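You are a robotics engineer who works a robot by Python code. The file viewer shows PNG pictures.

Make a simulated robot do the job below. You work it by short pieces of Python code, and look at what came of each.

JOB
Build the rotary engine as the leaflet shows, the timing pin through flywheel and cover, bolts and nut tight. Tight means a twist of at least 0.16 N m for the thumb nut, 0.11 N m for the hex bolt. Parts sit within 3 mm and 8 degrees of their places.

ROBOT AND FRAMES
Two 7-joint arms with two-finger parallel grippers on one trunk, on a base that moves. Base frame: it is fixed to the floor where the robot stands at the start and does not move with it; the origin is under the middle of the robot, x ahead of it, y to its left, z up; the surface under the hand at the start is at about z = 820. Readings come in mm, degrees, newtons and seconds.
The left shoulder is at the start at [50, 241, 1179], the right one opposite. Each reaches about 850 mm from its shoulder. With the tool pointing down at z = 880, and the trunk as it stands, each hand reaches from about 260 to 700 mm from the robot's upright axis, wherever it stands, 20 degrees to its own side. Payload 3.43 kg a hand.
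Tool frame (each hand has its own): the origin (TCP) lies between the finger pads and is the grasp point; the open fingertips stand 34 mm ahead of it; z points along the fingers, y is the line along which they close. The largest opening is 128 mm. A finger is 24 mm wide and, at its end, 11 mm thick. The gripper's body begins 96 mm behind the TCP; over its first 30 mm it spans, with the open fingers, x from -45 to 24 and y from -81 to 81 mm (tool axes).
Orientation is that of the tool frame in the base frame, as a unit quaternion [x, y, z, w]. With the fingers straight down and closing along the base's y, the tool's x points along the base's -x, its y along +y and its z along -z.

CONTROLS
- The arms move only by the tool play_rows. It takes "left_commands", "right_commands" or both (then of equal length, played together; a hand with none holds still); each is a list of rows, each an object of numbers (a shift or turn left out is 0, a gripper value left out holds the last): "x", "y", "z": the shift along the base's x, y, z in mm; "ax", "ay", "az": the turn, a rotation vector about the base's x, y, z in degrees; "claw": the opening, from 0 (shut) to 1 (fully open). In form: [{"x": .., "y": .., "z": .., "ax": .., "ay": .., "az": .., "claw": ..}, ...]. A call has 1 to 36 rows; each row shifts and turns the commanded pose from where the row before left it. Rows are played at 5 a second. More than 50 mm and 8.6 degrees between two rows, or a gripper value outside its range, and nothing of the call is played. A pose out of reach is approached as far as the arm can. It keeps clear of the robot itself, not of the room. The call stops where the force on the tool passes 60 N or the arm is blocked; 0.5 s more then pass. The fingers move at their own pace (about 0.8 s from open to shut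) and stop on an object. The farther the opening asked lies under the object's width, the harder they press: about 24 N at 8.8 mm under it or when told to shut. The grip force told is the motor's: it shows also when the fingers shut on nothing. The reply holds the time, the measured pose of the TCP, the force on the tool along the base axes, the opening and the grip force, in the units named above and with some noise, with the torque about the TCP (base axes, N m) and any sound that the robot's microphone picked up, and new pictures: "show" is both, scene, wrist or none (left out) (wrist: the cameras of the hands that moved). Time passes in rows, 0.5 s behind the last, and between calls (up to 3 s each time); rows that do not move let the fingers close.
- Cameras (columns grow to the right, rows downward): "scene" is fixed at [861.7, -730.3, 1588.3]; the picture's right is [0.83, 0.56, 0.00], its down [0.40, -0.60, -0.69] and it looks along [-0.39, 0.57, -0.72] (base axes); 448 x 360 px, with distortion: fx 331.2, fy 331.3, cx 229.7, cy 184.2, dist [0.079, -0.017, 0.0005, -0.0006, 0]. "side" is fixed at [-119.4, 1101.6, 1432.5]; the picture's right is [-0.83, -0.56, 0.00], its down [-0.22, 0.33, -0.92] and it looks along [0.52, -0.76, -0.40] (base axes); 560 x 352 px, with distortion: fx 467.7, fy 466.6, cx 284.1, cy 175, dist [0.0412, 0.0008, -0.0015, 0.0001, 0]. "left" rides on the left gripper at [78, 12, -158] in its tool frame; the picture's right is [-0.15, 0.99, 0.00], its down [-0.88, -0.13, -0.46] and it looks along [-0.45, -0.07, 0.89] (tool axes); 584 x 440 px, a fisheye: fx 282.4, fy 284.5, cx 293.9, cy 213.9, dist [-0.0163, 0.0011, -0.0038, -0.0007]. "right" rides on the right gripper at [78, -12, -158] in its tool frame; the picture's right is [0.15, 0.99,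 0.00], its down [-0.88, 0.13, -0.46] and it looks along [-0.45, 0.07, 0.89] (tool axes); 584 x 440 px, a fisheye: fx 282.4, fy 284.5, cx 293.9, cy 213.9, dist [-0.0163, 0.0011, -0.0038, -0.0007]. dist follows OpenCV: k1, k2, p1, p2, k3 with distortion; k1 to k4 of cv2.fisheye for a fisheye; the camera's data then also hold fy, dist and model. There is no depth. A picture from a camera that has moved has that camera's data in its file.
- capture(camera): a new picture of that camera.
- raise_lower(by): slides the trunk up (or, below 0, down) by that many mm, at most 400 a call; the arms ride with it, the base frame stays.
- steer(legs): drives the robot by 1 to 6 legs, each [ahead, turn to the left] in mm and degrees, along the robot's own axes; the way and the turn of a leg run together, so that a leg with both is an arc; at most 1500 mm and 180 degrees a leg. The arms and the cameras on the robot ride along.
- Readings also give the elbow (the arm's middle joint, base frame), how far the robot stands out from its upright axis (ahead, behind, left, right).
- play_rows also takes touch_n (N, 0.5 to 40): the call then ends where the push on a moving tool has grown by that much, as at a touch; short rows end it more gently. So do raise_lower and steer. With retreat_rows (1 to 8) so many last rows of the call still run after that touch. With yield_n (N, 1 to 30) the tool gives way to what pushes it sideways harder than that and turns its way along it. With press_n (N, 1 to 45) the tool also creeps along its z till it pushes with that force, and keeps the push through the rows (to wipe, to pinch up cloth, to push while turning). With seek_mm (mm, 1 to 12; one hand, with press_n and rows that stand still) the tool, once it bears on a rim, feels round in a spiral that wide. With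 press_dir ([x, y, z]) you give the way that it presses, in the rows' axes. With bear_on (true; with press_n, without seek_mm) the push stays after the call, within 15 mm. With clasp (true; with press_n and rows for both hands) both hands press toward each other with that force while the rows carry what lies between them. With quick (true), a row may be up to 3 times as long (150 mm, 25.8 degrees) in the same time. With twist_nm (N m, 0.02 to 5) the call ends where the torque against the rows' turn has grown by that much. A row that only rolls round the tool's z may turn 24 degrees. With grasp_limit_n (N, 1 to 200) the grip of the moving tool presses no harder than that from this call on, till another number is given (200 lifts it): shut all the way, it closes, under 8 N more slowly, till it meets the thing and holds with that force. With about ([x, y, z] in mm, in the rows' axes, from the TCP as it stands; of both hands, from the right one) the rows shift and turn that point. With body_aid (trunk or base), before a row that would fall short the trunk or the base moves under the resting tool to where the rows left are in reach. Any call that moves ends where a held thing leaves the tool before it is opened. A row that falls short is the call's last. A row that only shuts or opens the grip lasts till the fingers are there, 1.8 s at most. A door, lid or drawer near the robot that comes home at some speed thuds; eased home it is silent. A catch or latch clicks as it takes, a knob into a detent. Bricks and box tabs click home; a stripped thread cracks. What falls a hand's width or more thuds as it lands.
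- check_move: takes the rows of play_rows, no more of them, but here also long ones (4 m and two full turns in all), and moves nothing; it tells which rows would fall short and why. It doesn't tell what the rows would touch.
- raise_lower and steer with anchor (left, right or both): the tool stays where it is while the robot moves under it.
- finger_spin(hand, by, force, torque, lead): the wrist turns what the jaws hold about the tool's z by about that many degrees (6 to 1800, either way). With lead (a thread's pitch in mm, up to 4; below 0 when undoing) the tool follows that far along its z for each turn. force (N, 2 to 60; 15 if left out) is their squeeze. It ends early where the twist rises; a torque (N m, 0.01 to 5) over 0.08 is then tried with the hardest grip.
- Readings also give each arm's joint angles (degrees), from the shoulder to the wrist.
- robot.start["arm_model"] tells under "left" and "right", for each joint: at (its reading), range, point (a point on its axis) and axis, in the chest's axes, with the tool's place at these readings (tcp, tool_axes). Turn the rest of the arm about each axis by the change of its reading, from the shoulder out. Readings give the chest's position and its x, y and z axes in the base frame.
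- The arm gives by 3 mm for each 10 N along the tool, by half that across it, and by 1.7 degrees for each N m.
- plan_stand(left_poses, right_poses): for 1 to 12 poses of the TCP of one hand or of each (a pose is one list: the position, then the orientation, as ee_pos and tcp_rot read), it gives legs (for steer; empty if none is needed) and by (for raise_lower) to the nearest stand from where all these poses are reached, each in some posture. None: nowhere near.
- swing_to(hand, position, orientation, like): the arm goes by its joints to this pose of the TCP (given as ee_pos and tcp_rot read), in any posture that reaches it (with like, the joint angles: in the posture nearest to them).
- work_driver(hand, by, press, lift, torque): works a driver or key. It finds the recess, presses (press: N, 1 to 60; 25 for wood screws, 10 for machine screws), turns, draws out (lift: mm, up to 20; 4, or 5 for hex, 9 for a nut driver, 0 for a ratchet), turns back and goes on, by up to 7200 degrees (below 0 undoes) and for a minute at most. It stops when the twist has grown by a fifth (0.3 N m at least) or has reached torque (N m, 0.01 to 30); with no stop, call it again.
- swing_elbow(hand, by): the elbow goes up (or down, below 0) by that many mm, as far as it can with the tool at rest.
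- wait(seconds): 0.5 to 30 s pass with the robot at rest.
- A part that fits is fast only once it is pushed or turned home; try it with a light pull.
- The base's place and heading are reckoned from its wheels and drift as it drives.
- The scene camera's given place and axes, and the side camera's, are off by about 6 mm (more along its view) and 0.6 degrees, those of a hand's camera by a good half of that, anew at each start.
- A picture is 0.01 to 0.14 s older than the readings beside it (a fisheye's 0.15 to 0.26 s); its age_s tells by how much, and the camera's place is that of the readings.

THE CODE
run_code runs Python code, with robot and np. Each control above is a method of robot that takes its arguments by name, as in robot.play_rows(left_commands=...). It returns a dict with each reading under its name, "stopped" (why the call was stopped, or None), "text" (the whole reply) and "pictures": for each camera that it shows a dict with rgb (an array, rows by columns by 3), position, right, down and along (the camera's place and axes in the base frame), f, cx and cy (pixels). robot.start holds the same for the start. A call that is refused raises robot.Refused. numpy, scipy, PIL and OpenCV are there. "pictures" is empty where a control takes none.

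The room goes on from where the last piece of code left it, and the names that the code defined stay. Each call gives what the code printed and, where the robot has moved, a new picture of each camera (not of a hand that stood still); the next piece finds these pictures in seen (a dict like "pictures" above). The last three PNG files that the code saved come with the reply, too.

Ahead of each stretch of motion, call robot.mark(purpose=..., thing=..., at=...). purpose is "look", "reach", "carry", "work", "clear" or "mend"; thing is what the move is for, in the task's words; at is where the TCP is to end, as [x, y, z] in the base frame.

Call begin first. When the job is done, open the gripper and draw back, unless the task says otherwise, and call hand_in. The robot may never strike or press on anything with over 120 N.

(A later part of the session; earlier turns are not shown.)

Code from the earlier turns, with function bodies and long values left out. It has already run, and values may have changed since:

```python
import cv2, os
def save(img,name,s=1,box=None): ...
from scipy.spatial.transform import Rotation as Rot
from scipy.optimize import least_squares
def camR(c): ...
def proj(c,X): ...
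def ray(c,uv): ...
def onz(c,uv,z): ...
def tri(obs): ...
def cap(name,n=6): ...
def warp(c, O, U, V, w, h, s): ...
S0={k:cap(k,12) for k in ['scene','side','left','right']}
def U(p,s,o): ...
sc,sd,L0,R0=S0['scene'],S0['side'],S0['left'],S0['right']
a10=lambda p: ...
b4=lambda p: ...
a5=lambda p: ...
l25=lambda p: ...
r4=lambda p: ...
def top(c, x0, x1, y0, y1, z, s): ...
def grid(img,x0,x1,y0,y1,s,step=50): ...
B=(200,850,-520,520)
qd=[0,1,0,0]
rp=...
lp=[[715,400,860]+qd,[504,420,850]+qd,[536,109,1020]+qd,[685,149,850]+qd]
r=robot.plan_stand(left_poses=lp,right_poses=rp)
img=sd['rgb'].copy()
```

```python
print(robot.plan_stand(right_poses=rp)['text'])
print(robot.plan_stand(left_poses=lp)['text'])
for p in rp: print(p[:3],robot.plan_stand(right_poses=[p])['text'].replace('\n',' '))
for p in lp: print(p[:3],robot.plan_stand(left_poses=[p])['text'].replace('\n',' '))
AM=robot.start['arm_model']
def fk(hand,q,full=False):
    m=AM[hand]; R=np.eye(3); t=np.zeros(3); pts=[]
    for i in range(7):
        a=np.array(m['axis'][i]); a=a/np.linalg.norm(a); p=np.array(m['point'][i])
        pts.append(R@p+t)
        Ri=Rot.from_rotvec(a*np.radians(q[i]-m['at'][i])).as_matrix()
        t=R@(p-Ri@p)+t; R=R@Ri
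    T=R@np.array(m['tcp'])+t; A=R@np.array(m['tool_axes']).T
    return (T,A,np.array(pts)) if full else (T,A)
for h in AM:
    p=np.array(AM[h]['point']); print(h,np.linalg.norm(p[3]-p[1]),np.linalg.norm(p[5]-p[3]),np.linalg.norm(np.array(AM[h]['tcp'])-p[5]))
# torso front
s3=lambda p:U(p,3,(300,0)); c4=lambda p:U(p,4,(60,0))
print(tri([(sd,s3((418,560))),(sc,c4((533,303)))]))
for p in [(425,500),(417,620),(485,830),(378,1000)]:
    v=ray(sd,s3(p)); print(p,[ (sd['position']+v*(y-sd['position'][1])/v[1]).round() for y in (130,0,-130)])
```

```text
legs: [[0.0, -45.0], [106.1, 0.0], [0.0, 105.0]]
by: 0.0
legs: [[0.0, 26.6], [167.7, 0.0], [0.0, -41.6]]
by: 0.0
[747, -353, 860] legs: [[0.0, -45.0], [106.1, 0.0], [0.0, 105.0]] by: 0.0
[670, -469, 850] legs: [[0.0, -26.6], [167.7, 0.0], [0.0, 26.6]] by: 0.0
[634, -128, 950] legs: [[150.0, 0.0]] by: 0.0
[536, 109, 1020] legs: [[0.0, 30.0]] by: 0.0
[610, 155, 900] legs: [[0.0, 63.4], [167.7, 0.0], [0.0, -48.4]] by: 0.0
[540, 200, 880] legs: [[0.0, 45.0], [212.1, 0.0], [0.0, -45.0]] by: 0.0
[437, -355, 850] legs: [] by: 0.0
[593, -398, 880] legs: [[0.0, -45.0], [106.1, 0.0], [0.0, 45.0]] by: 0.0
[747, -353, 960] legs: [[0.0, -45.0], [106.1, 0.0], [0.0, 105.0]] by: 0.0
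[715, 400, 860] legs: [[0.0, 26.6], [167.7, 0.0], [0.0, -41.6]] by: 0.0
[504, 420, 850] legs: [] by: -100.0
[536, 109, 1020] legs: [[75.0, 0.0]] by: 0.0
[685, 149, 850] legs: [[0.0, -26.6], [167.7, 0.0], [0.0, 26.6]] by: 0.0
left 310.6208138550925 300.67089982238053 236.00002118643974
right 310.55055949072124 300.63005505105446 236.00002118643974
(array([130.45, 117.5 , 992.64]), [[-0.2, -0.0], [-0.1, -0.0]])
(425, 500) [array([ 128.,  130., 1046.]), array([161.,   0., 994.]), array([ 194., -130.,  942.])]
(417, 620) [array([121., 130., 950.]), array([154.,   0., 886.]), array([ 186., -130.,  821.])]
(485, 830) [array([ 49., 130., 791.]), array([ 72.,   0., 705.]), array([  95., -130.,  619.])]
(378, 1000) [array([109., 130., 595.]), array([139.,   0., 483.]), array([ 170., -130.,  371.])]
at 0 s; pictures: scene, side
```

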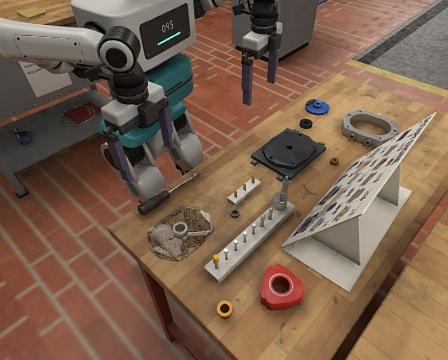

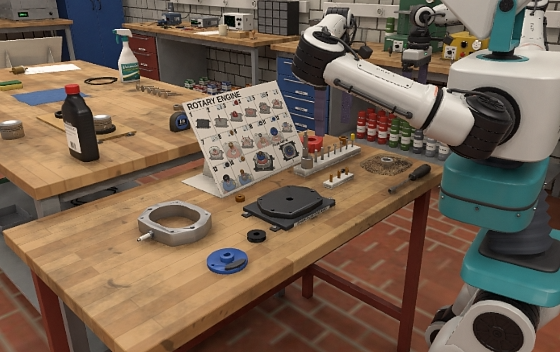

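```python
st=robot.start
def chk(hand,dp,rv=(0,0,0)):
    row=dict(zip(['x','y','z','ax','ay','az'],[float(v) for v in list(dp)+list(rv)]))
    return robot.check_move(**{hand+'_commands':[row]})
for ahead in (130,170):
  print('AHEAD',ahead)
  for p in rp:
    r=chk('right',np.array(p[:3])-[ahead,0,0]-np.array(st['right_ee_pos'])); print('R',p[:3],r['text'].replace('\n',' | '))
  for p in lp:
    r=chk('left',np.array(p[:3])-[ahead,0,0]-np.array(st['left_ee_pos'])); print('L',p[:3],r['text'].replace('\n',' | '))
```

```text
AHEAD 130
R [747, -353, 860] right hand would fall short: row 1 (row 1: joint 1, 2 at its end (1 is at the shoulder); short by 69.0 mm and 0.0 degrees; another posture of the arm reaches the last pose; with body_aid the robot looks for a place from which the rows are in reach)
R [670, -469, 850] right hand would fall short: row 1 (row 1: joint 1, 7 at its end (1 is at the shoulder); short by 38.0 mm and 0.0 degrees; another posture of the arm reaches the last pose; with body_aid the robot looks for a place from which the rows are in reach)
R [634, -128, 950] right hand would fall short: row 1 (row 1: joint 1, 2 at its end (1 is at the shoulder); short by 54.0 mm and 0.0 degrees; another posture of the arm reaches the last pose; with body_aid the robot looks for a place from which the rows are in reach)
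R [536, 109, 1020] right hand would fall short: row 1 (row 1: joint 1, 2 at its end (1 is at the shoulder); short by 223.0 mm and 0.0 degrees; no clear posture reaches the last pose from here; it does with the base 100.0 mm ahead and 0.0 to the left and the trunk moved by -150.0; it does with the tool turned by [21.0, -21.0, 0.0] degrees about the base axes; with body_aid the robot looks for a place from which the rows are in reach)
R [610, 155, 900] right hand would fall short: row 1 (row 1: joint 1, 2 at its end (1 is at the shoulder); short by 305.0 mm and 0.0 degrees; no clear posture reaches the last pose from here; it does with the base 100.0 mm ahead and 0.0 to the left; it does with the tool turned by [0.0, -30.0, 0.0] degrees about the base axes; with body_aid the robot looks for a place from which the rows are in reach)
R [540, 200, 880] right hand would fall short: row 1 (row 1: joint 1, 2 at its end (1 is at the shoulder); short by 336.0 mm and 0.0 degrees; no clear posture reaches the last pose from here; it does with the tool turned by [11.0, -11.0, 0.0] degrees about the base axes; with body_aid the robot looks for a place from which the rows are in reach)
R [437, -355, 850] every row is in reach
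R [593, -398, 880] every row is in reach
R [747, -353, 960] right hand would fall short: row 1 (row 1: joint 1, 2 at its end (1 is at the shoulder); short by 31.0 mm and 0.0 degrees; another posture of the arm reaches the last pose; with body_aid the robot looks for a place from which the rows are in reach)
L [715, 400, 860] every row is in reach
L [504, 420, 850] every row is in reach
L [536, 109, 1020] every row is in reach
L [685, 149, 850] every row is in reach
AHEAD 170
R [747, -353, 860] right hand would fall short: row 1 (row 1: joint 1, 2 at its end (1 is at the shoulder); short by 34.0 mm and 0.0 degrees; another posture of the arm reaches the last pose; with body_aid the robot looks for a place from which the rows are in reach)
R [670, -469, 850] every row is in reach
R [634, -128, 950] right hand would fall short: row 1 (row 1: joint 1, 2 at its end (1 is at the shoulder); short by 31.0 mm and 0.0 degrees; another posture of the arm reaches the last pose; with body_aid the robot looks for a place from which the rows are in reach)
R [536, 109, 1020] right hand would fall short: row 1 (row 1: joint 1, 2 at its end (1 is at the shoulder); short by 216.0 mm and 0.0 degrees; the last pose is in reach with the trunk moved by 50.0 mm; with body_aid the robot looks for a place from which the rows are in reach)
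R [610, 155, 900] right hand would fall short: row 1 (row 1: joint 1, 2 at its end (1 is at the shoulder); short by 295.0 mm and 0.0 degrees; no clear posture reaches the last pose from here; it does with the base 100.0 mm ahead and 0.0 to the left; it does with the tool turned by [0.0, -15.0, 0.0] degrees about the base axes; with body_aid the robot looks for a place from which the rows are in reach)
R [540, 200, 880] right hand would fall short: row 1 (row 1: joint 1, 2 at its end (1 is at the shoulder); short by 331.0 mm and 0.0 degrees; no clear posture reaches the last pose from here; it does with the tool turned by [15.0, 0.0, 0.0] degrees about the base axes; with body_aid the robot looks for a place from which the rows are in reach)
R [437, -355, 850] every row is in reach
R [593, -398, 880] every row is in reach
R [747, -353, 960] every row is in reach
L [715, 400, 860] every row is in reach
L [504, 420, 850] every row is in reach
L [536, 109, 1020] every row is in reach
L [685, 149, 850] every row is in reach
at 0 s; pictures: scene, side
```

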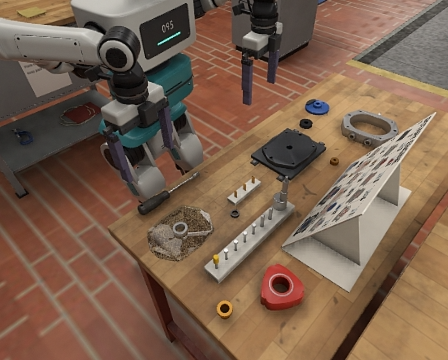

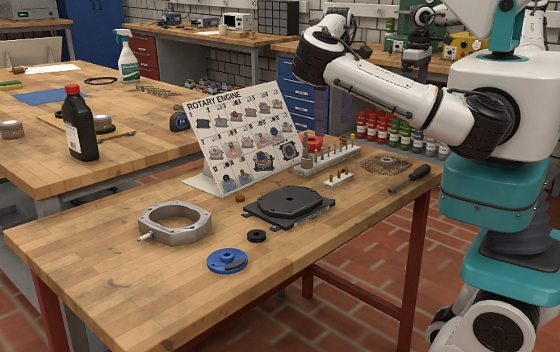

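```python
def Rtool(yaw=0,pitch=0,roll=0):
    # fingers down, turned by yaw about base z; pitch>0 leans the fingers toward the hand's front (tool -x)
    return Rot.from_euler('z',yaw,degrees=True).as_matrix()@Rot.from_euler('y',-pitch,degrees=True).as_matrix()@Rot.from_euler('x',roll,degrees=True).as_matrix()@np.diag([-1.,1,-1])
def ik(hand,P,R,chest,q0,w=0.02,head=0):
    H=Rot.from_euler('z',head,degrees=True).as_matrix()
    P=H.T@(np.array(P,float)-chest); R=H.T@R
    rg=np.array(AM[hand]['range']); q0=np.array(q0,float)
    def f(q):
        T,A=fk(hand,q); return np.r_[T-P,np.degrees(Rot.from_matrix(A@R.T).as_rotvec())*5,w*(q-q0)]
    s=least_squares(f,np.clip(q0,rg[:,0]+1.1,rg[:,1]-1.1),bounds=(rg[:,0]+1,rg[:,1]-1))
    return s.x,np.linalg.norm(s.fun[:6])
for ahead in (150,190):
  print('AHEAD',ahead)
  for p in rp:
    r=chk('left',np.array(p[:3])*[1,-1,1]-[ahead,0,0]-np.array(st['left_ee_pos'])); print('mirror',p[:3],r['text'].replace('\n',' | ')[:200])
qR=[110.6,18.7,89.7,90,70.4,96.8,107.5]
print(fk('right',qR)); print(fk('right',[110.6,18.7,-89.7,90,-70.4,96.8,-107.5]))
for p in rp:
    q,e=ik('right',p[:3],Rtool(),np.array([180,0,1178]),[110.6,18.7,-89.7,90,-70.4,96.8,-107.5]); print(p[:3],q,round(e,1),fk('right',q,True)[2][3])
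```

```text
AHEAD 150
mirror [747, -353, 860] every row is in reach
mirror [670, -469, 850] every row is in reach
mirror [634, -128, 950] every row is in reach
mirror [536, 109, 1020] every row is in reach
mirror [610, 155, 900] left hand would fall short: row 1 (row 1: the arm would meet the robot's body; short by 9.0 mm and 0.0 degrees; no clear posture reaches the last pose from here; it does with the base 100.0 mm ahead a
mirror [540, 200, 880] left hand would fall short: row 1 (row 1: the arm would meet the robot's body; short by 45.0 mm and 0.0 degrees; no clear posture reaches the last pose from here; it does with the tool turned by [-15.
mirror [437, -355, 850] every row is in reach
mirror [593, -398, 880] every row is in reach
mirror [747, -353, 960] every row is in reach
AHEAD 190
mirror [747, -353, 860] every row is in reach
mirror [670, -469, 850] every row is in reach
mirror [634, -128, 950] every row is in reach
mirror [536, 109, 1020] every row is in reach
mirror [610, 155, 900] every row is in reach
mirror [540, 200, 880] left hand would fall short: row 1 (row 1: the arm would meet the robot's body; short by 41.0 mm and 0.0 degrees; no clear posture reaches the last pose from here; it does with the tool turned by [-15.
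mirror [437, -355, 850] every row is in reach
mirror [593, -398, 880] every row is in reach
mirror [747, -353, 960] every row is in reach
(array([ 262.09, -599.47, -154.45]), array([[-0.82,  0.57,  0.07],
       [ 0.57,  0.79,  0.21],
       [ 0.07,  0.21, -0.97]]))
(array([438. , -44.1, -88.4]), array([[-1., -0., -0.],
       [-0.,  1., -0.],
       [ 0., -0., -1.]]))
[747, -353, 860] [  88.06   43.51 -103.11   65.24  -85.16   76.3  -158.69] 0.0 [ 287.82 -440.49  -12.63]
[670, -469, 850] [  88.9    63.73 -105.79   76.43  -86.45   73.58 -167.75] 0.0 [ 204.21 -510.62   -8.42]
[634, -128, 950] [  98.42   33.21  -99.26  100.81  -83.93   84.17 -113.28] 0.0 [ 317.61 -394.5    36.35]
[536, 109, 1020] [106.53  -5.56 -92.21  86.56 -73.33  87.28 -88.6 ] 0.0 [ 344.07 -191.36   86.46]
[610, 155, 900] [  91.71  -17.81 -101.52   59.02  -82.34   80.55 -103.98] 0.0 [ 339.08 -127.84    4.59]
[540, 200, 880] [  78.74  -22.    -90.07   65.09 -101.28   88.58  -92.85] 6.2 [ 324.48 -106.64  -54.72]
[437, -355, 850] [  87.99   94.12 -111.24  138.53 -107.75   74.73 -133.23] 0.0 [  45.96 -551.64   -7.11]
[593, -398, 880] [  94.48   74.22 -106.68  105.7   -92.2    77.77 -148.46] 0.0 [ 152.78 -534.23    2.29]
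[747, -353, 960] [  97.69   45.   -100.21   67.54  -83.17   87.7  -158.09] 0.0 [ 281.38 -446.47   27.64]
at 0 s; pictures: scene, side
```

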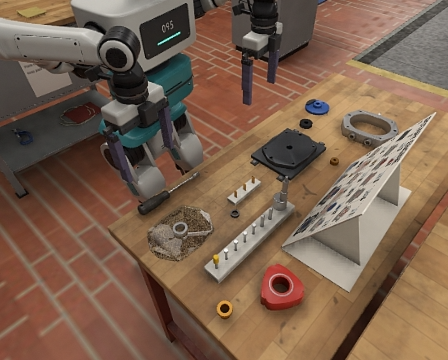

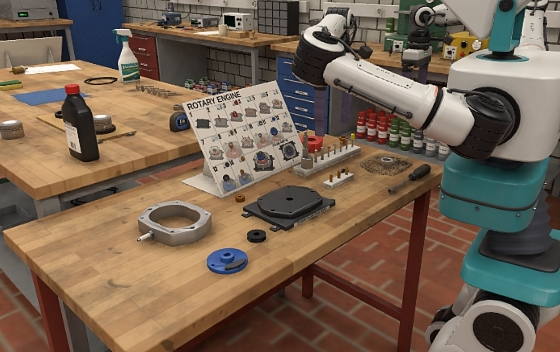

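```python
print('housing',tri([(sd,(174.5,214.5)),(sc,b4((1040,212)))]))
qm=[110.6,18.7,-89.7,90,-70.4,96.8,-107.5]
ch=np.array([180,19,1178.])
for p in rp+[[495,175,900],[505,-100,860]]:
    q,e=ik('right',p[:3],Rtool(),ch,qm,head=12); print('R',p[:3],q.round(),round(e,1))
for p in lp+[[712,345,850],[712,455,850]]:
    q,e=ik('left',p[:3],Rtool(),ch,qm,head=12); print('L',p[:3],q.round(),round(e,1))
q,e=ik('right',[742,-30,1031],Rtool(-6,49),ch,qm,head=12); print('look',q.round(),e,fk('right',q,True)[2][[3,5]])
c0=np.array([1,0,1178.])
qs,e=ik('right',[450,-215,1110],Rtool(-18,40),c0,[100,60,-100,120,-90,60,-130]); print(qs.round(),e)
q0=np.array(st['right_joint angles'])
for t in np.linspace(0,1,9):
    T,A,pts=fk('right',q0+(qs-q0)*t,True); print(t,(T+c0).round(),(pts[3]+c0).round(),(pts[5]+c0).round())
```

```text
housing (array([717.92, 378.68, 863.26]), [[-1.8, -1.1], [-1.5, 0.7]])
R [747, -353, 860] [  90.   67. -106.   79.  -87.   75. -157.] 0.0
R [670, -469, 850] [  91.   86. -108.   84.  -88.   73. -170.] 0.0
R [634, -128, 950] [ 100.   55. -101.  115.  -86.   85. -109.] 0.0
R [536, 109, 1020] [107.  12. -93. 102. -73.  87. -79.] 0.0
R [610, 155, 900] [  93.    3. -102.   80.  -85.   79.  -92.] 0.0
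R [540, 200, 880] [  91.   -6. -103.   82.  -87.   77.  -81.] 0.0
R [437, -355, 850] [  82.  120. -110.  142. -109.   71. -144.] 0.0
R [593, -398, 880] [  94.   98. -105.  112.  -95.   80. -153.] 0.0
R [747, -353, 960] [ 101.   69. -101.   81.  -86.   89. -156.] 0.0
R [495, 175, 900] [  94.   -3. -101.   95.  -87.   78.  -71.] 0.0
R [505, -100, 860] [  88.   52. -108.  137. -105.   78.  -82.] 0.0
L [715, 400, 860] [  87.   29. -102.   55.  -85.   78. -166.] 0.0
L [504, 420, 850] [  92.   67. -110.  113.  -97.   73. -145.] 0.0
L [536, 109, 1020] [ 105.   17.  -92.  106.  -75.   89. -103.] 0.0
L [685, 149, 850] [  87.    8. -104.   68.  -87.   76. -132.] 0.0
L [712, 345, 850] [  87.   26. -103.   61.  -86.   76. -157.] 0.0
L [712, 455, 850] [  83.   33.  -95.   53.  -90.   78. -171.] 8.7
look [ 105.   34. -104.  119. -130.   90.  -75.] 0.012418448996410664 [[ 309.92 -399.23   62.51]
 [ 370.1  -109.81    7.82]]
[ 121.   49.  -98.  131. -104.   95.  -82.] 0.009812804177648963
0.0 [ 369. -351. 1078.] [ 112. -506. 1328.] [ 369. -351. 1314.]
0.125 [ 356. -393. 1071.] [  68. -529. 1292.] [ 339. -401. 1306.]
0.25 [ 352. -402. 1051.] [  50. -545. 1244.] [ 323. -425. 1284.]
0.375 [ 362. -382. 1033.] [  60. -551. 1197.] [ 322. -419. 1262.]
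0.5 [ 382. -343. 1025.] [  95. -548. 1165.] [ 333. -387. 1251.]
0.625 [ 404. -296. 1031.] [ 143. -537. 1158.] [ 343. -336. 1255.]
0.75 [ 422. -253. 1049.] [ 191. -518. 1178.] [ 342. -275. 1269.]
0.875 [ 437. -224. 1075.] [ 227. -493. 1224.] [ 328. -216. 1284.]
1.0 [ 450. -215. 1110.] [ 240. -462. 1288.] [ 306. -168. 1291.]
at 0 s; pictures: none, as the robot has not moved
```

```python
ST=dict(robot.start)
LOG=[]
def upd(r,pr=True):
    for k,v in r.items():
        if k not in('pictures','text'): ST[k]=v
    LOG.append({k:v for k,v in r.items() if k!='pictures'})
    if pr: print(r['text'])
    return r
def pose(h): return np.array(ST[h+'_ee_pos'],float),Rot.from_quat(ST[h+'_tcp_rot']).as_matrix()
def quat(R): return Rot.from_matrix(R).as_quat().tolist()
V={}
def snap(h,name,n=8):
    c=cap(h,n); c.pop('r',None)
    if h in('left','right'):
        c['hand']=h; c['tcp'],c['Rt']=pose(h); c['grip']=ST[h+'_grip_width']; c['q']=ST[h+'_joint angles']
    V[name]=c; return c
for h,c in (('left',L0),('right',R0)):
    c['hand']=h; c['tcp'],c['Rt']=pose(h); c['grip']=ST[h+'_grip_width']; V[h[0].upper()+'0']=c
robot.mark(purpose='look',thing='leaflet',at=[450,-215,1110])
r=upd(robot.swing_to(hand='right',position=[450,-215,1110],orientation=quat(Rtool(-18,40)),like=qs.tolist()))
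c=snap('right','R1'); save(c['rgb'],'a.png',2.5)
```

```text
t: 5.0
left_ee_pos: [438.6, 44.1, 1089.8]
left_tcp_rot: [0.0, 1.0, 0.0, 0.001]
left_wrist_force: [0.2, 0.3, -1.2]
left_wrist_torque: [0.03, 0.01, -0.01]
left_grip_width: 127.9
left_grasp_force: 0.1
left_joint angles: [110.6, 18.7, -89.9, 90.0, -70.4, 96.6, -107.5]
left_elbow: [328.8, 322.5, 1285.0]
right_ee_pos: [449.1, -214.6, 1109.1]
right_tcp_rot: [0.147, 0.929, -0.051, 0.337]
right_wrist_force: [-0.1, -1.3, 0.4]
right_wrist_torque: [0.03, 0.01, 0.01]
right_grip_width: 128.4
right_grasp_force: 0.0
right_joint angles: [118.6, 49.2, -95.4, 131.4, -104.9, 95.8, -82.8]
right_elbow: [243.3, -465.5, 1281.3]
trunk travel left (down, up): [-350.0, 51.0]
robot x, y, heading: [0.5, 2.2, 0.3]
stands out: [502.0, 280.0, 378.0, 524.0]
chest position: [1.1, 0.1, 1178.4]
chest axes: [[1.0, 0.0, -0.0001], [0.0, 1.0, 0.0], [0.0001, 0.0, 1.0]]
at 5 s; pictures: scene, right, side, a.png
```

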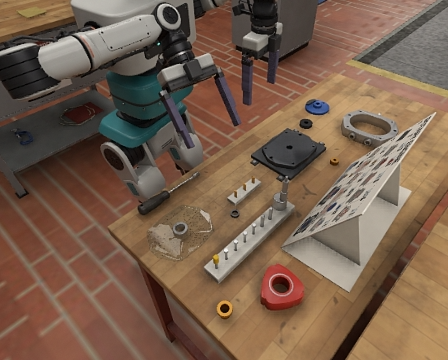

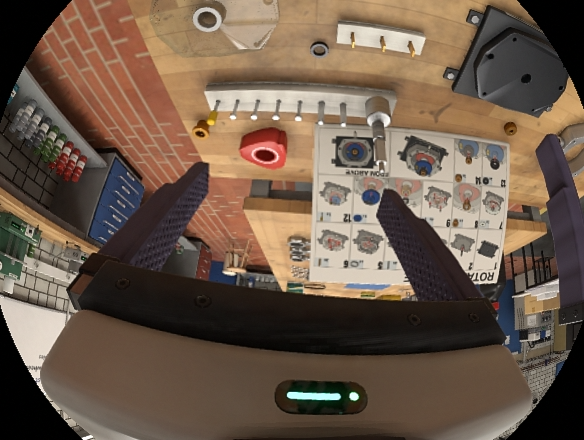

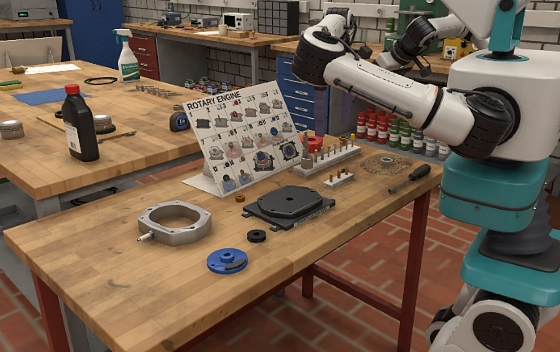

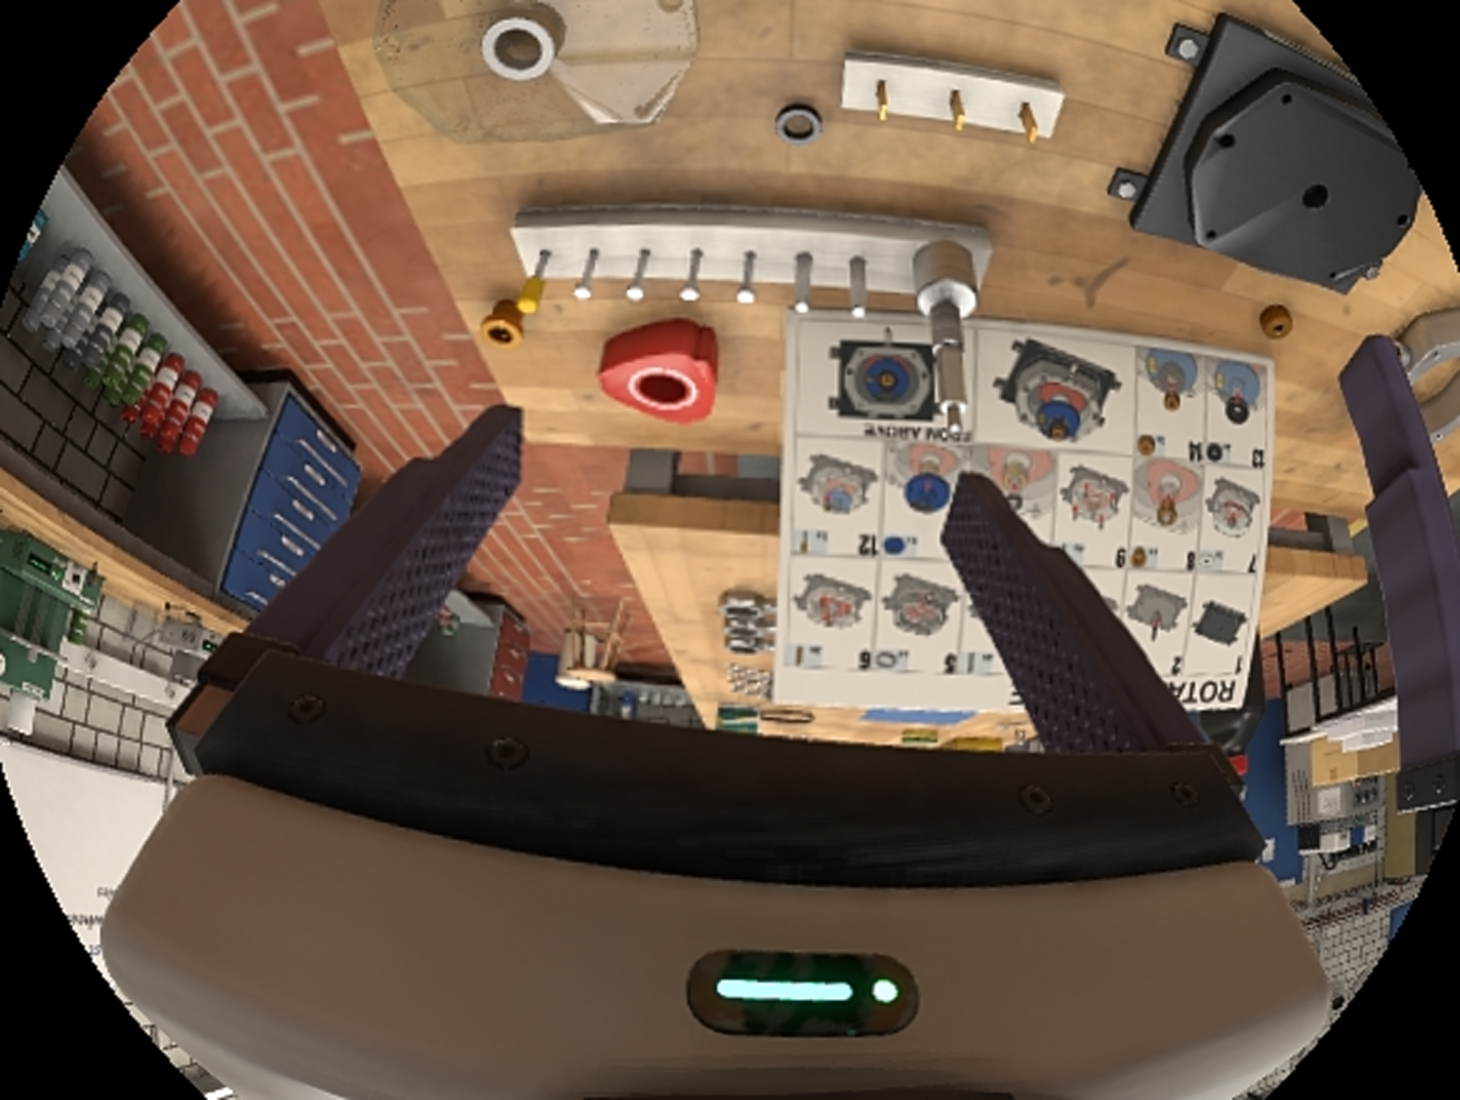

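```python
S1={k:cap(k,8) for k in ['scene','side']}
robot.mark(purpose='reach',thing='working stand at the bench',at=[662,-98,1109])
r=upd(robot.steer(legs=[[178,12]]))
c=snap('right','R2'); c2=snap('left','L2')
TL=np.array([883.7,162.3,1088.7]);TR=np.array([843.3,-257.3,1084]);BL=np.array([737.4,175.7,826])
def leaf(c,s=3.5,box=(-10,-10,440,320),TL=TL,TR=TR,BL=BL):
    u=(TR-TL)/np.linalg.norm(TR-TL); v=(BL-TL); v=v-u*(v@u); v/=np.linalg.norm(v)
    return warp(c,TL+u*box[0]+v*box[1],u,v,box[2],box[3],s)
save(leaf(c),'a.png'); save(c2['rgb'],'b.png',2.5)
```

```text
t: 10.9
left_ee_pos: [580.0, 144.2, 1090.8]
left_tcp_rot: [-0.098, 0.995, 0.0, 0.0]
left_wrist_force: [-0.7, -1.1, 0.2]
left_wrist_torque: [-0.02, 0.01, -0.02]
left_grip_width: 127.9
left_grasp_force: 0.0
left_joint angles: [110.7, 18.7, -89.8, 90.0, -70.4, 96.6, -107.5]
left_elbow: [421.9, 393.8, 1281.8]
right_ee_pos: [642.3, -107.3, 1109.5]
right_tcp_rot: [0.055, 0.938, -0.017, 0.341]
right_wrist_force: [-0.1, -0.3, -0.1]
right_wrist_torque: [-0.01, 0.01, 0.01]
right_grip_width: 128.4
right_grasp_force: 0.0
right_joint angles: [118.5, 49.2, -95.4, 131.3, -104.9, 95.8, -82.9]
right_elbow: [486.7, -394.2, 1280.4]
trunk travel left (down, up): [-351.0, 50.0]
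robot x, y, heading: [160.4, 17.2, 11.1]
stands out: [502.0, 280.0, 378.0, 524.0]
chest position: [159.7, 15.5, 1178.2]
chest axes: [[0.9809, 0.1945, 0.0], [-0.1945, 0.9809, 0.0], [0.0, 0.0, 1.0]]
stops so far: 1
stopped in leg 1: the robot was blocked (the scanner: something stands in the base's way); the commanded pose is now the measured one
at 11 s; pictures: scene, right, left, side, a.png, b.png
```

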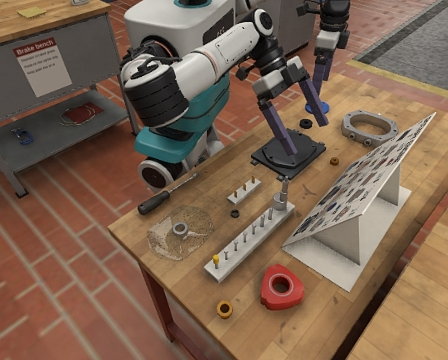

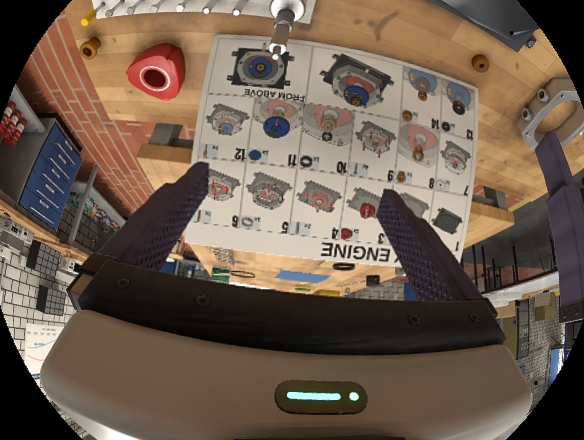

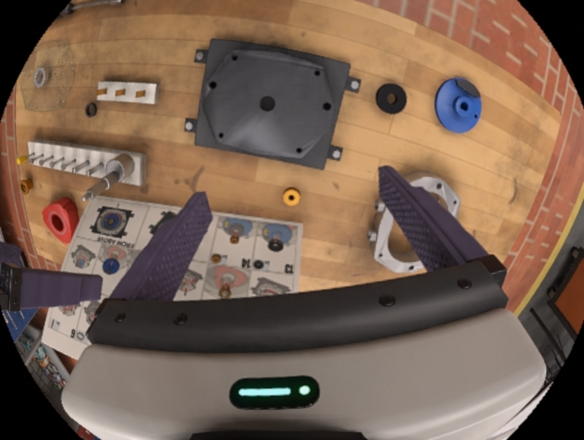

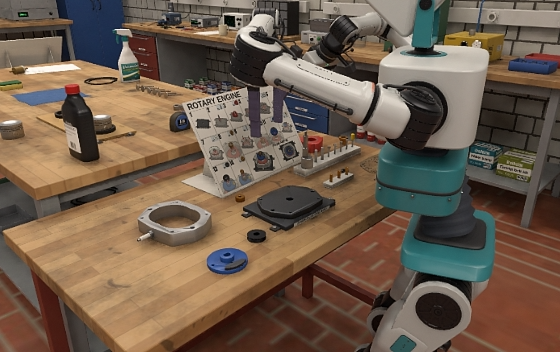

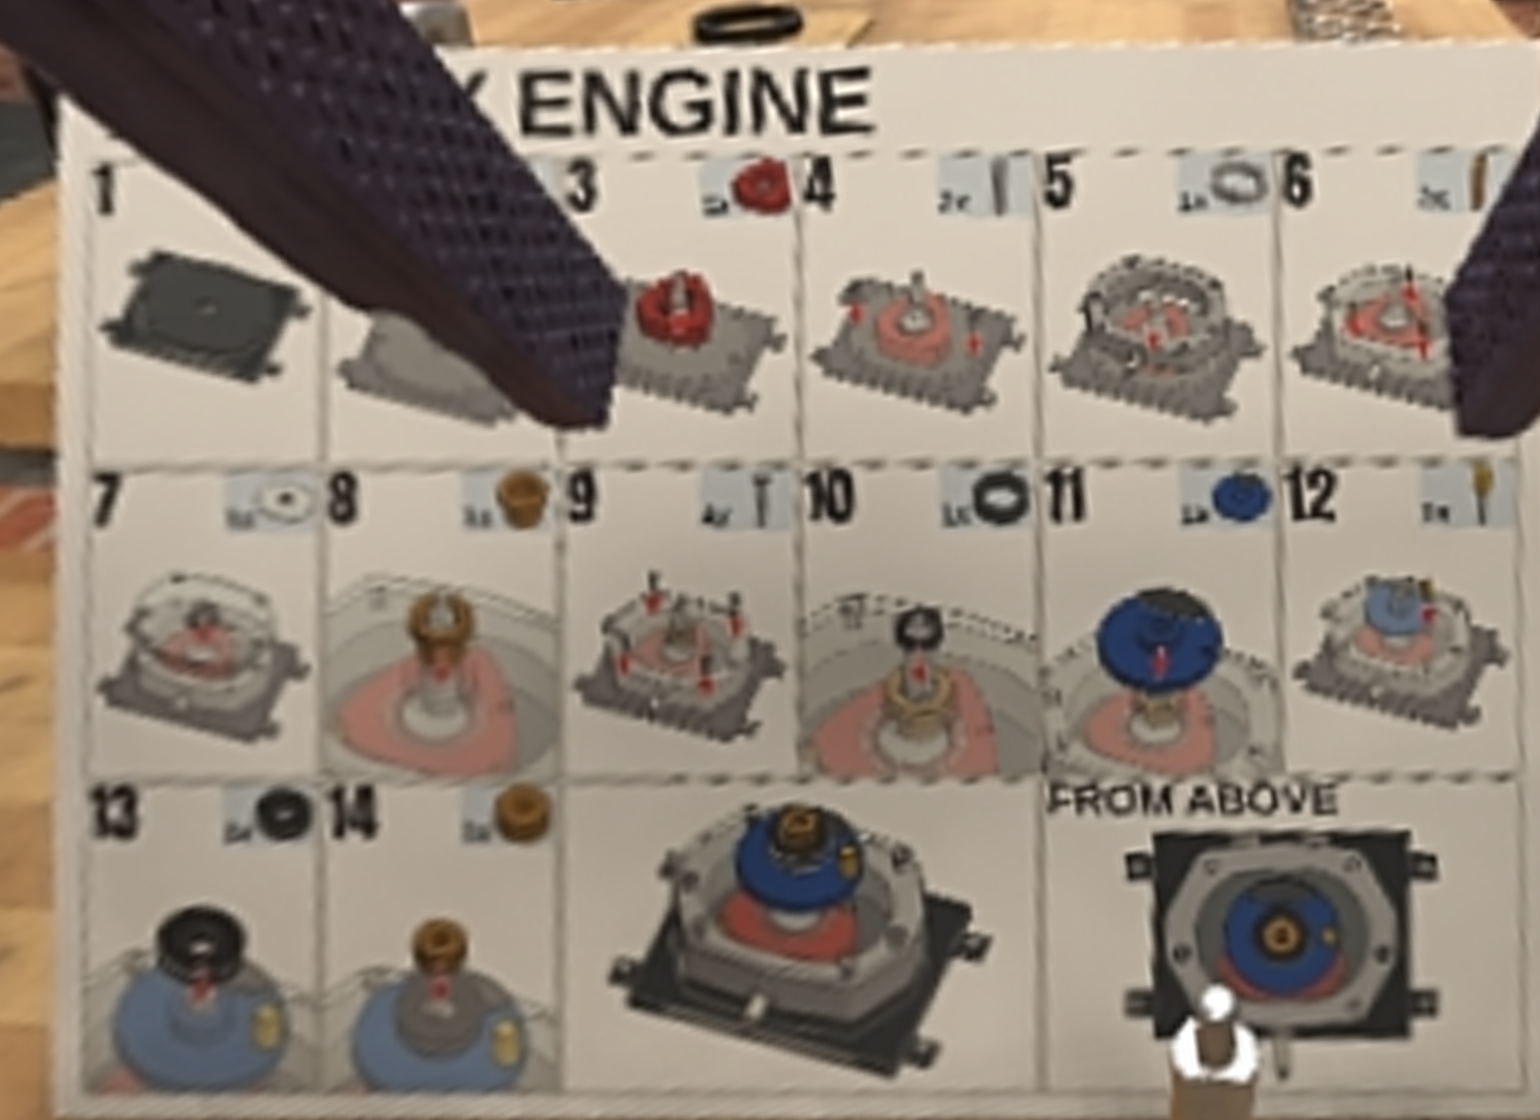

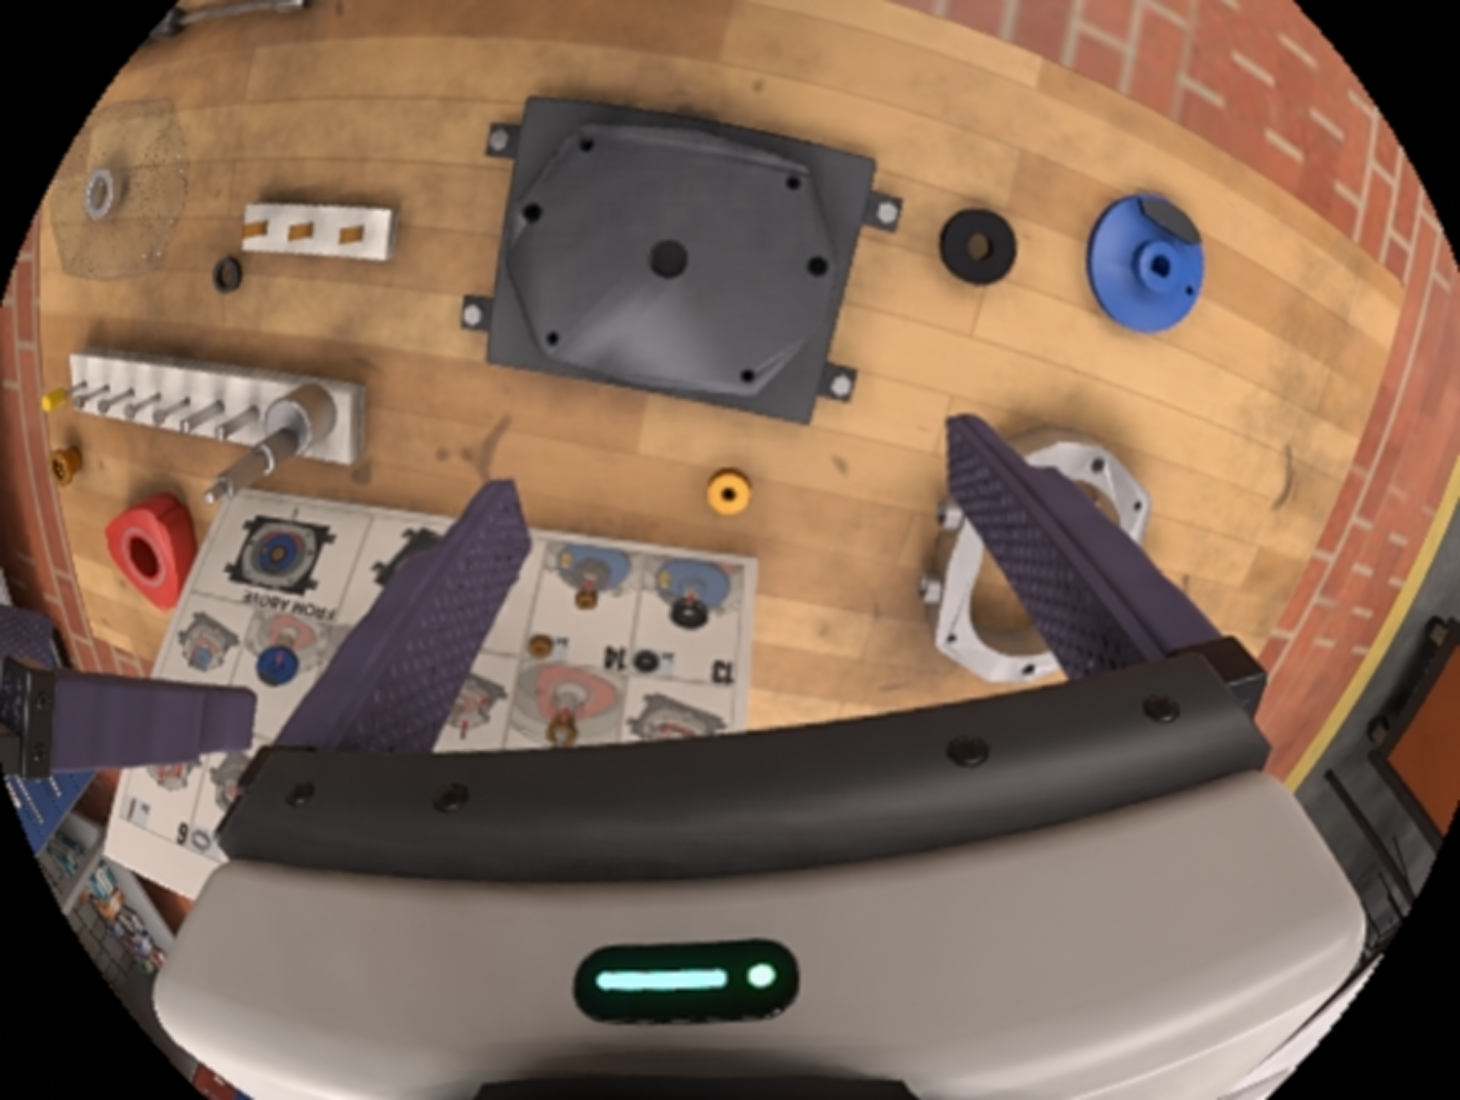

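```python
def sharp(img,sig,amt):
    f=img.astype(np.float32); return np.clip(f+amt*(f-cv2.GaussianBlur(f,(0,0),sig)),0,255).astype(np.uint8)
def gam(img,g=0.8,k=1.1): return np.clip(255*k*(img/255.)**g,0,255).astype(np.uint8)
c=snap('right','R2',24)
save(gam(leaf(c,5.5,(145,210,285,100))),'a.png')
save(gam(leaf(c,5.5,(145,30,285,185))),'b.png')
save(gam(leaf(c,6,(5,120,220,190))),'c.png')
```

```text
at 11 s; pictures: a.png, b.png, c.png
```

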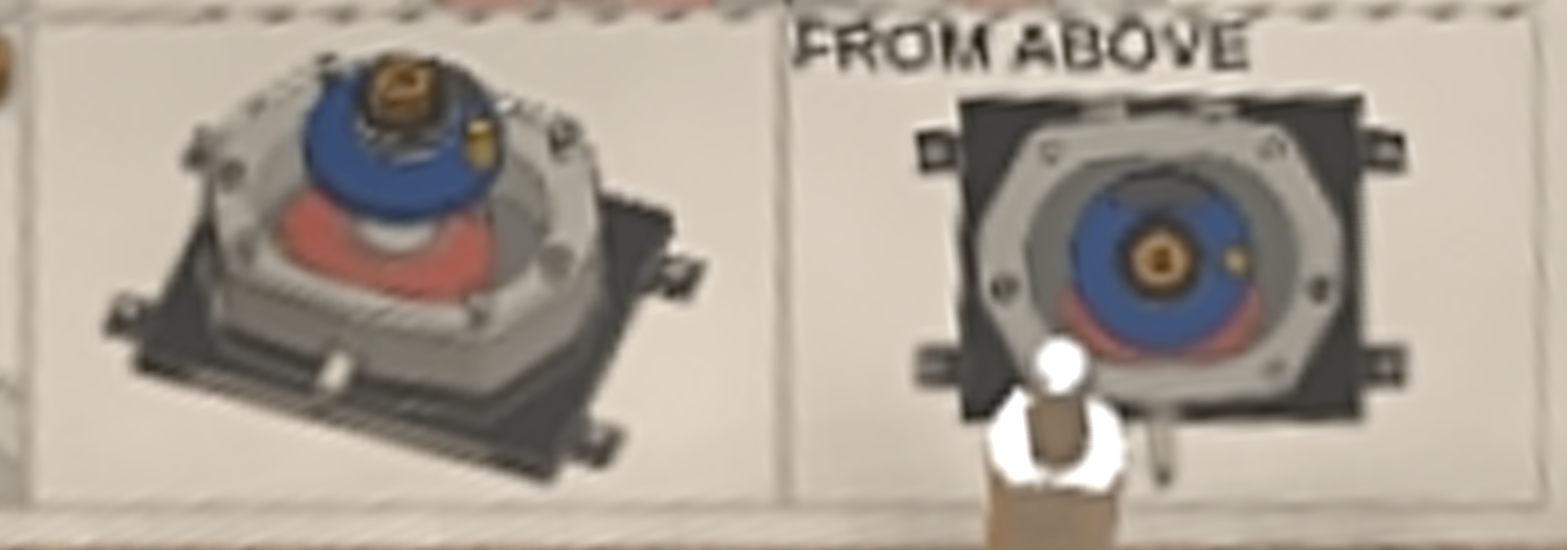

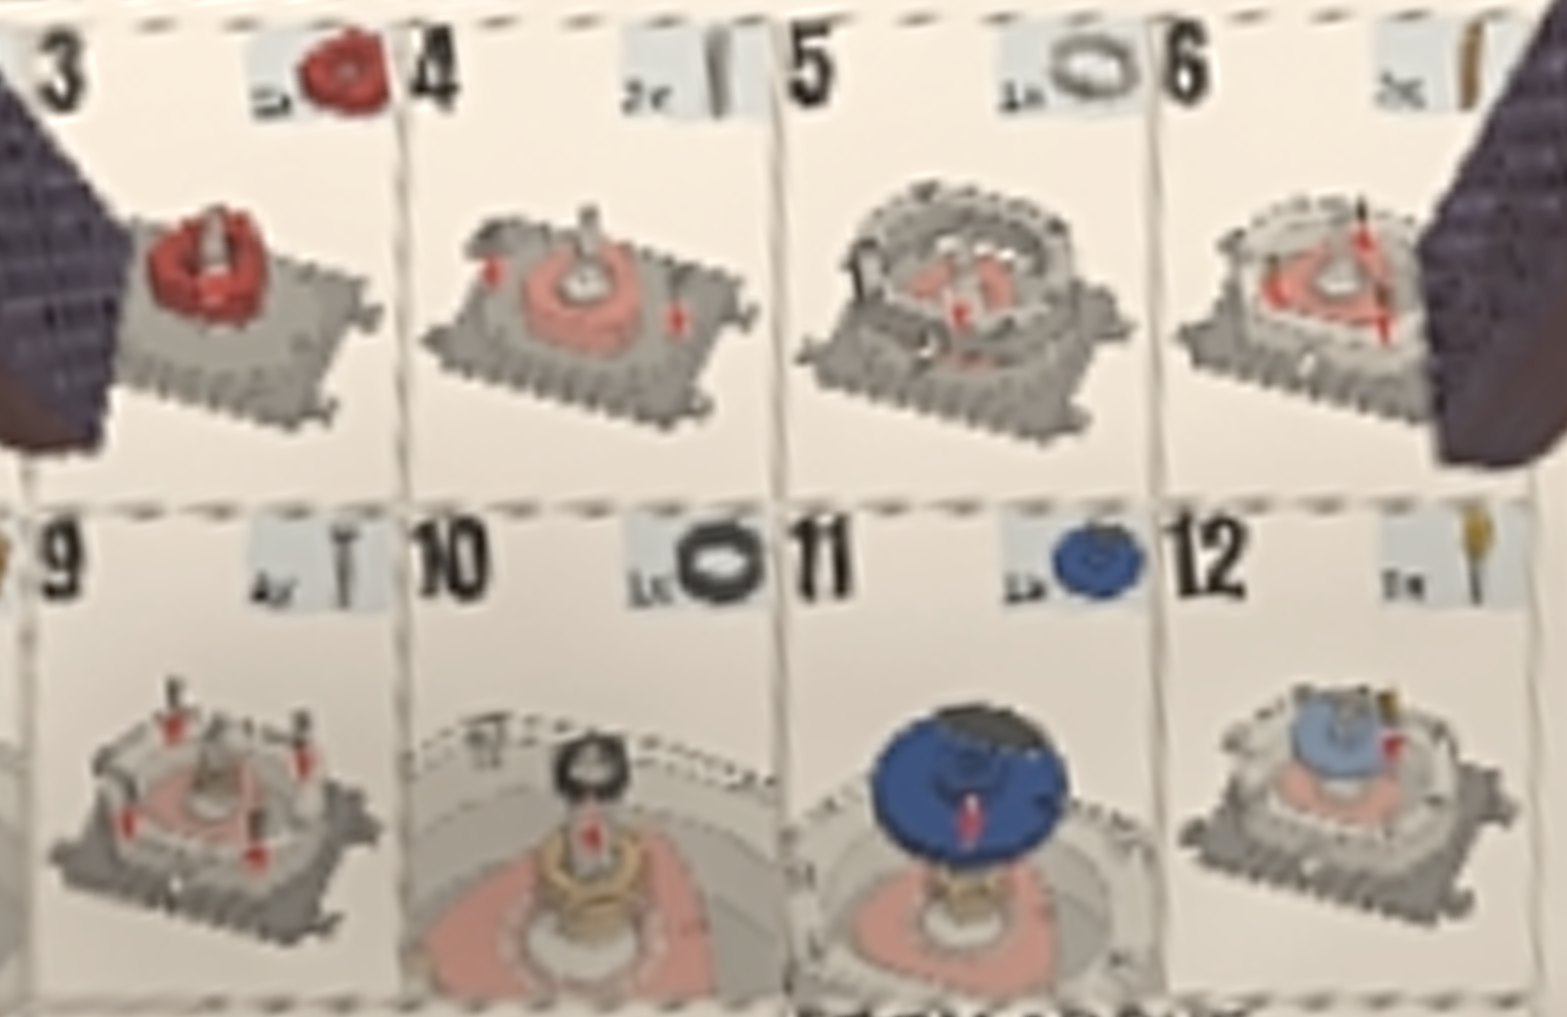

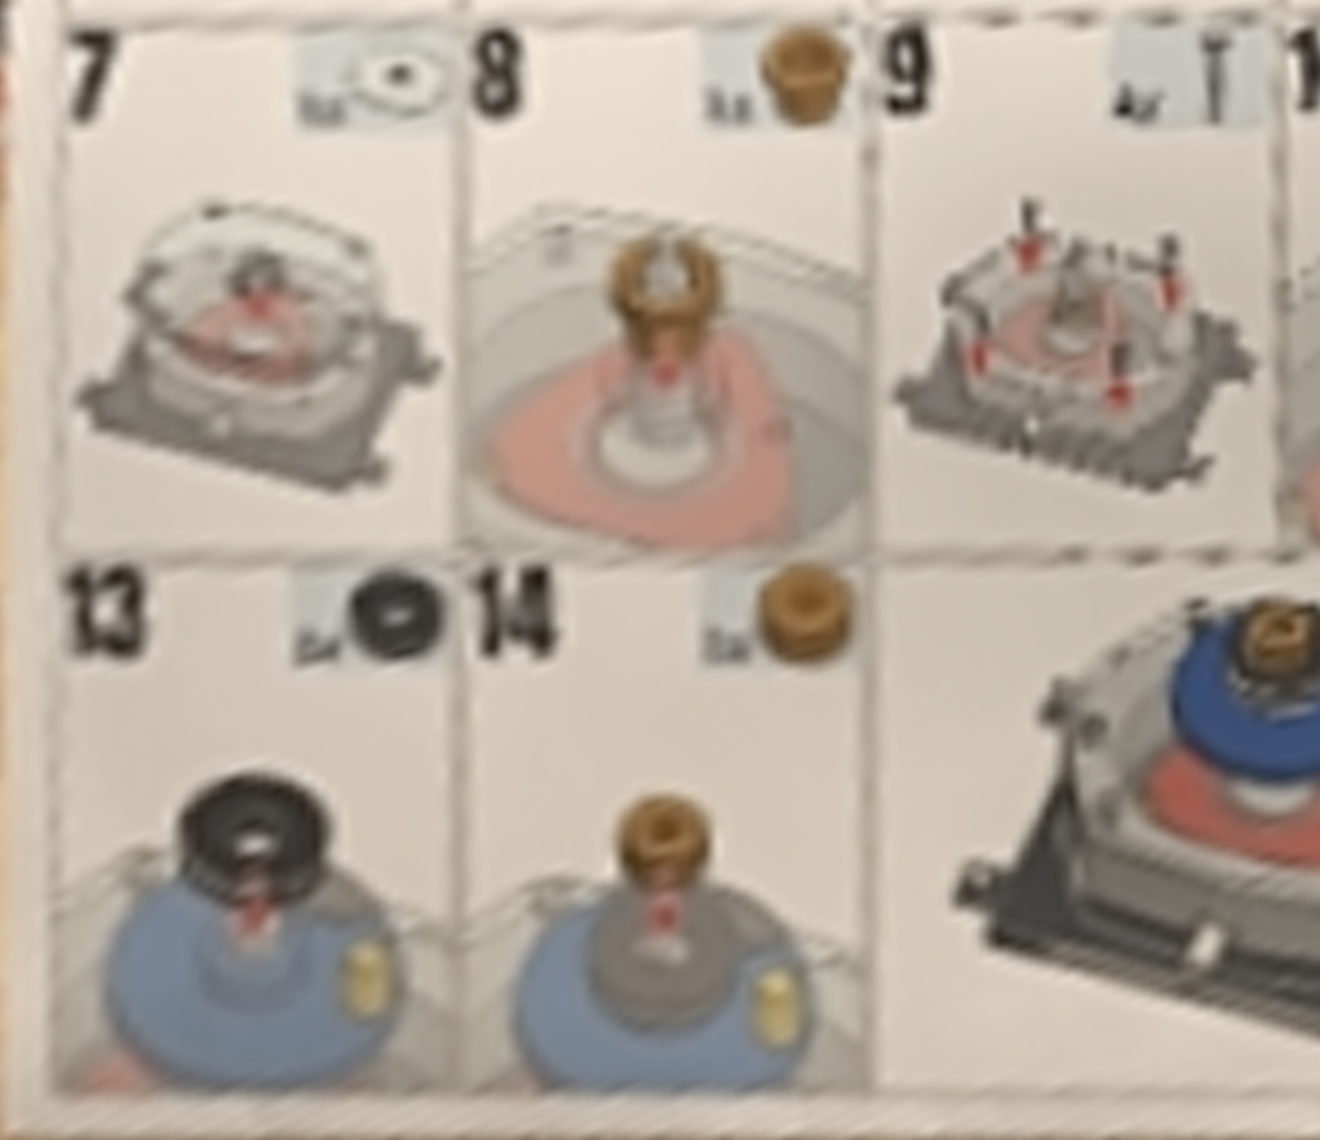

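```python
np.set_printoptions(precision=3,suppress=True,linewidth=150)
for n in ['R0','R1','R2','L0','L2']:
    c=V[n]; print(n,c['Rt'].T@(c['position']-c['tcp']),(camR(c)@c['Rt']).ravel())
def toolcam(c):
    d=dict(c); d['position']=c['Rt'].T@(c['position']-c['tcp']); M=camR(c)@c['Rt']; d['right'],d['down'],d['along']=M; return d
def crop(c,box,s,g=None):
    x0,y0,x1,y1=box; im=c['rgb'][y0:y1,x0:x1]
    im=cv2.resize(im,None,fx=s,fy=s,interpolation=cv2.INTER_CUBIC)
    return gam(im,g,1) if g else im
def dr(im,c,X,box,s,col=(0,255,0),line=False,r=2):
    uv=(proj(c,np.array(X,float).reshape(-1,3))-box[:2]+.5)*s-.5
    p=np.round(uv*16).astype(np.int32)
    if line: cv2.polylines(im,[p],False,col,1,cv2.LINE_AA,4)
    else:
        for a in p: cv2.circle(im,tuple(int(v) for v in a),r*16,col,-1,cv2.LINE_AA,4)
    return im
ims=[]
for n in ['R0','L0']:
    c=toolcam(V[n]); box=(160,145,440,265); im=crop(c,box,5.5,0.6); w=c['grip']/2
    for sg in(-1,1):
        dr(im,c,[[12,sg*w,-60],[12,sg*w,34],[-12,sg*w,34],[-12,sg*w,-60]],box,5.5,line=True)
        dr(im,c,[[12,sg*w,34],[12,sg*(w+11),34],[12,sg*(w+11),0]],box,5.5,line=True)
    ims.append(im)
save(np.vstack(ims),'a.png')
```

```text
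R0 [  77.7  -11.  -158.4] [ 0.144  0.99  -0.    -0.881  0.128 -0.456 -0.451  0.066  0.89 ]
R1 [  78.313  -11.28  -159.299] [ 0.147  0.989  0.001 -0.88   0.131 -0.457 -0.452  0.067  0.89 ]
R2 [  78.054  -11.237 -158.556] [ 0.145  0.989  0.002 -0.881  0.13  -0.455 -0.45   0.064  0.89 ]
L0 [  77.183   11.9   -158.355] [-0.145  0.989  0.001 -0.882 -0.129 -0.453 -0.448 -0.066  0.891]
L2 [  77.341   11.51  -157.7  ] [-0.146  0.989  0.    -0.88  -0.13  -0.456 -0.451 -0.067  0.89 ]
at 11 s; pictures: a.png
```

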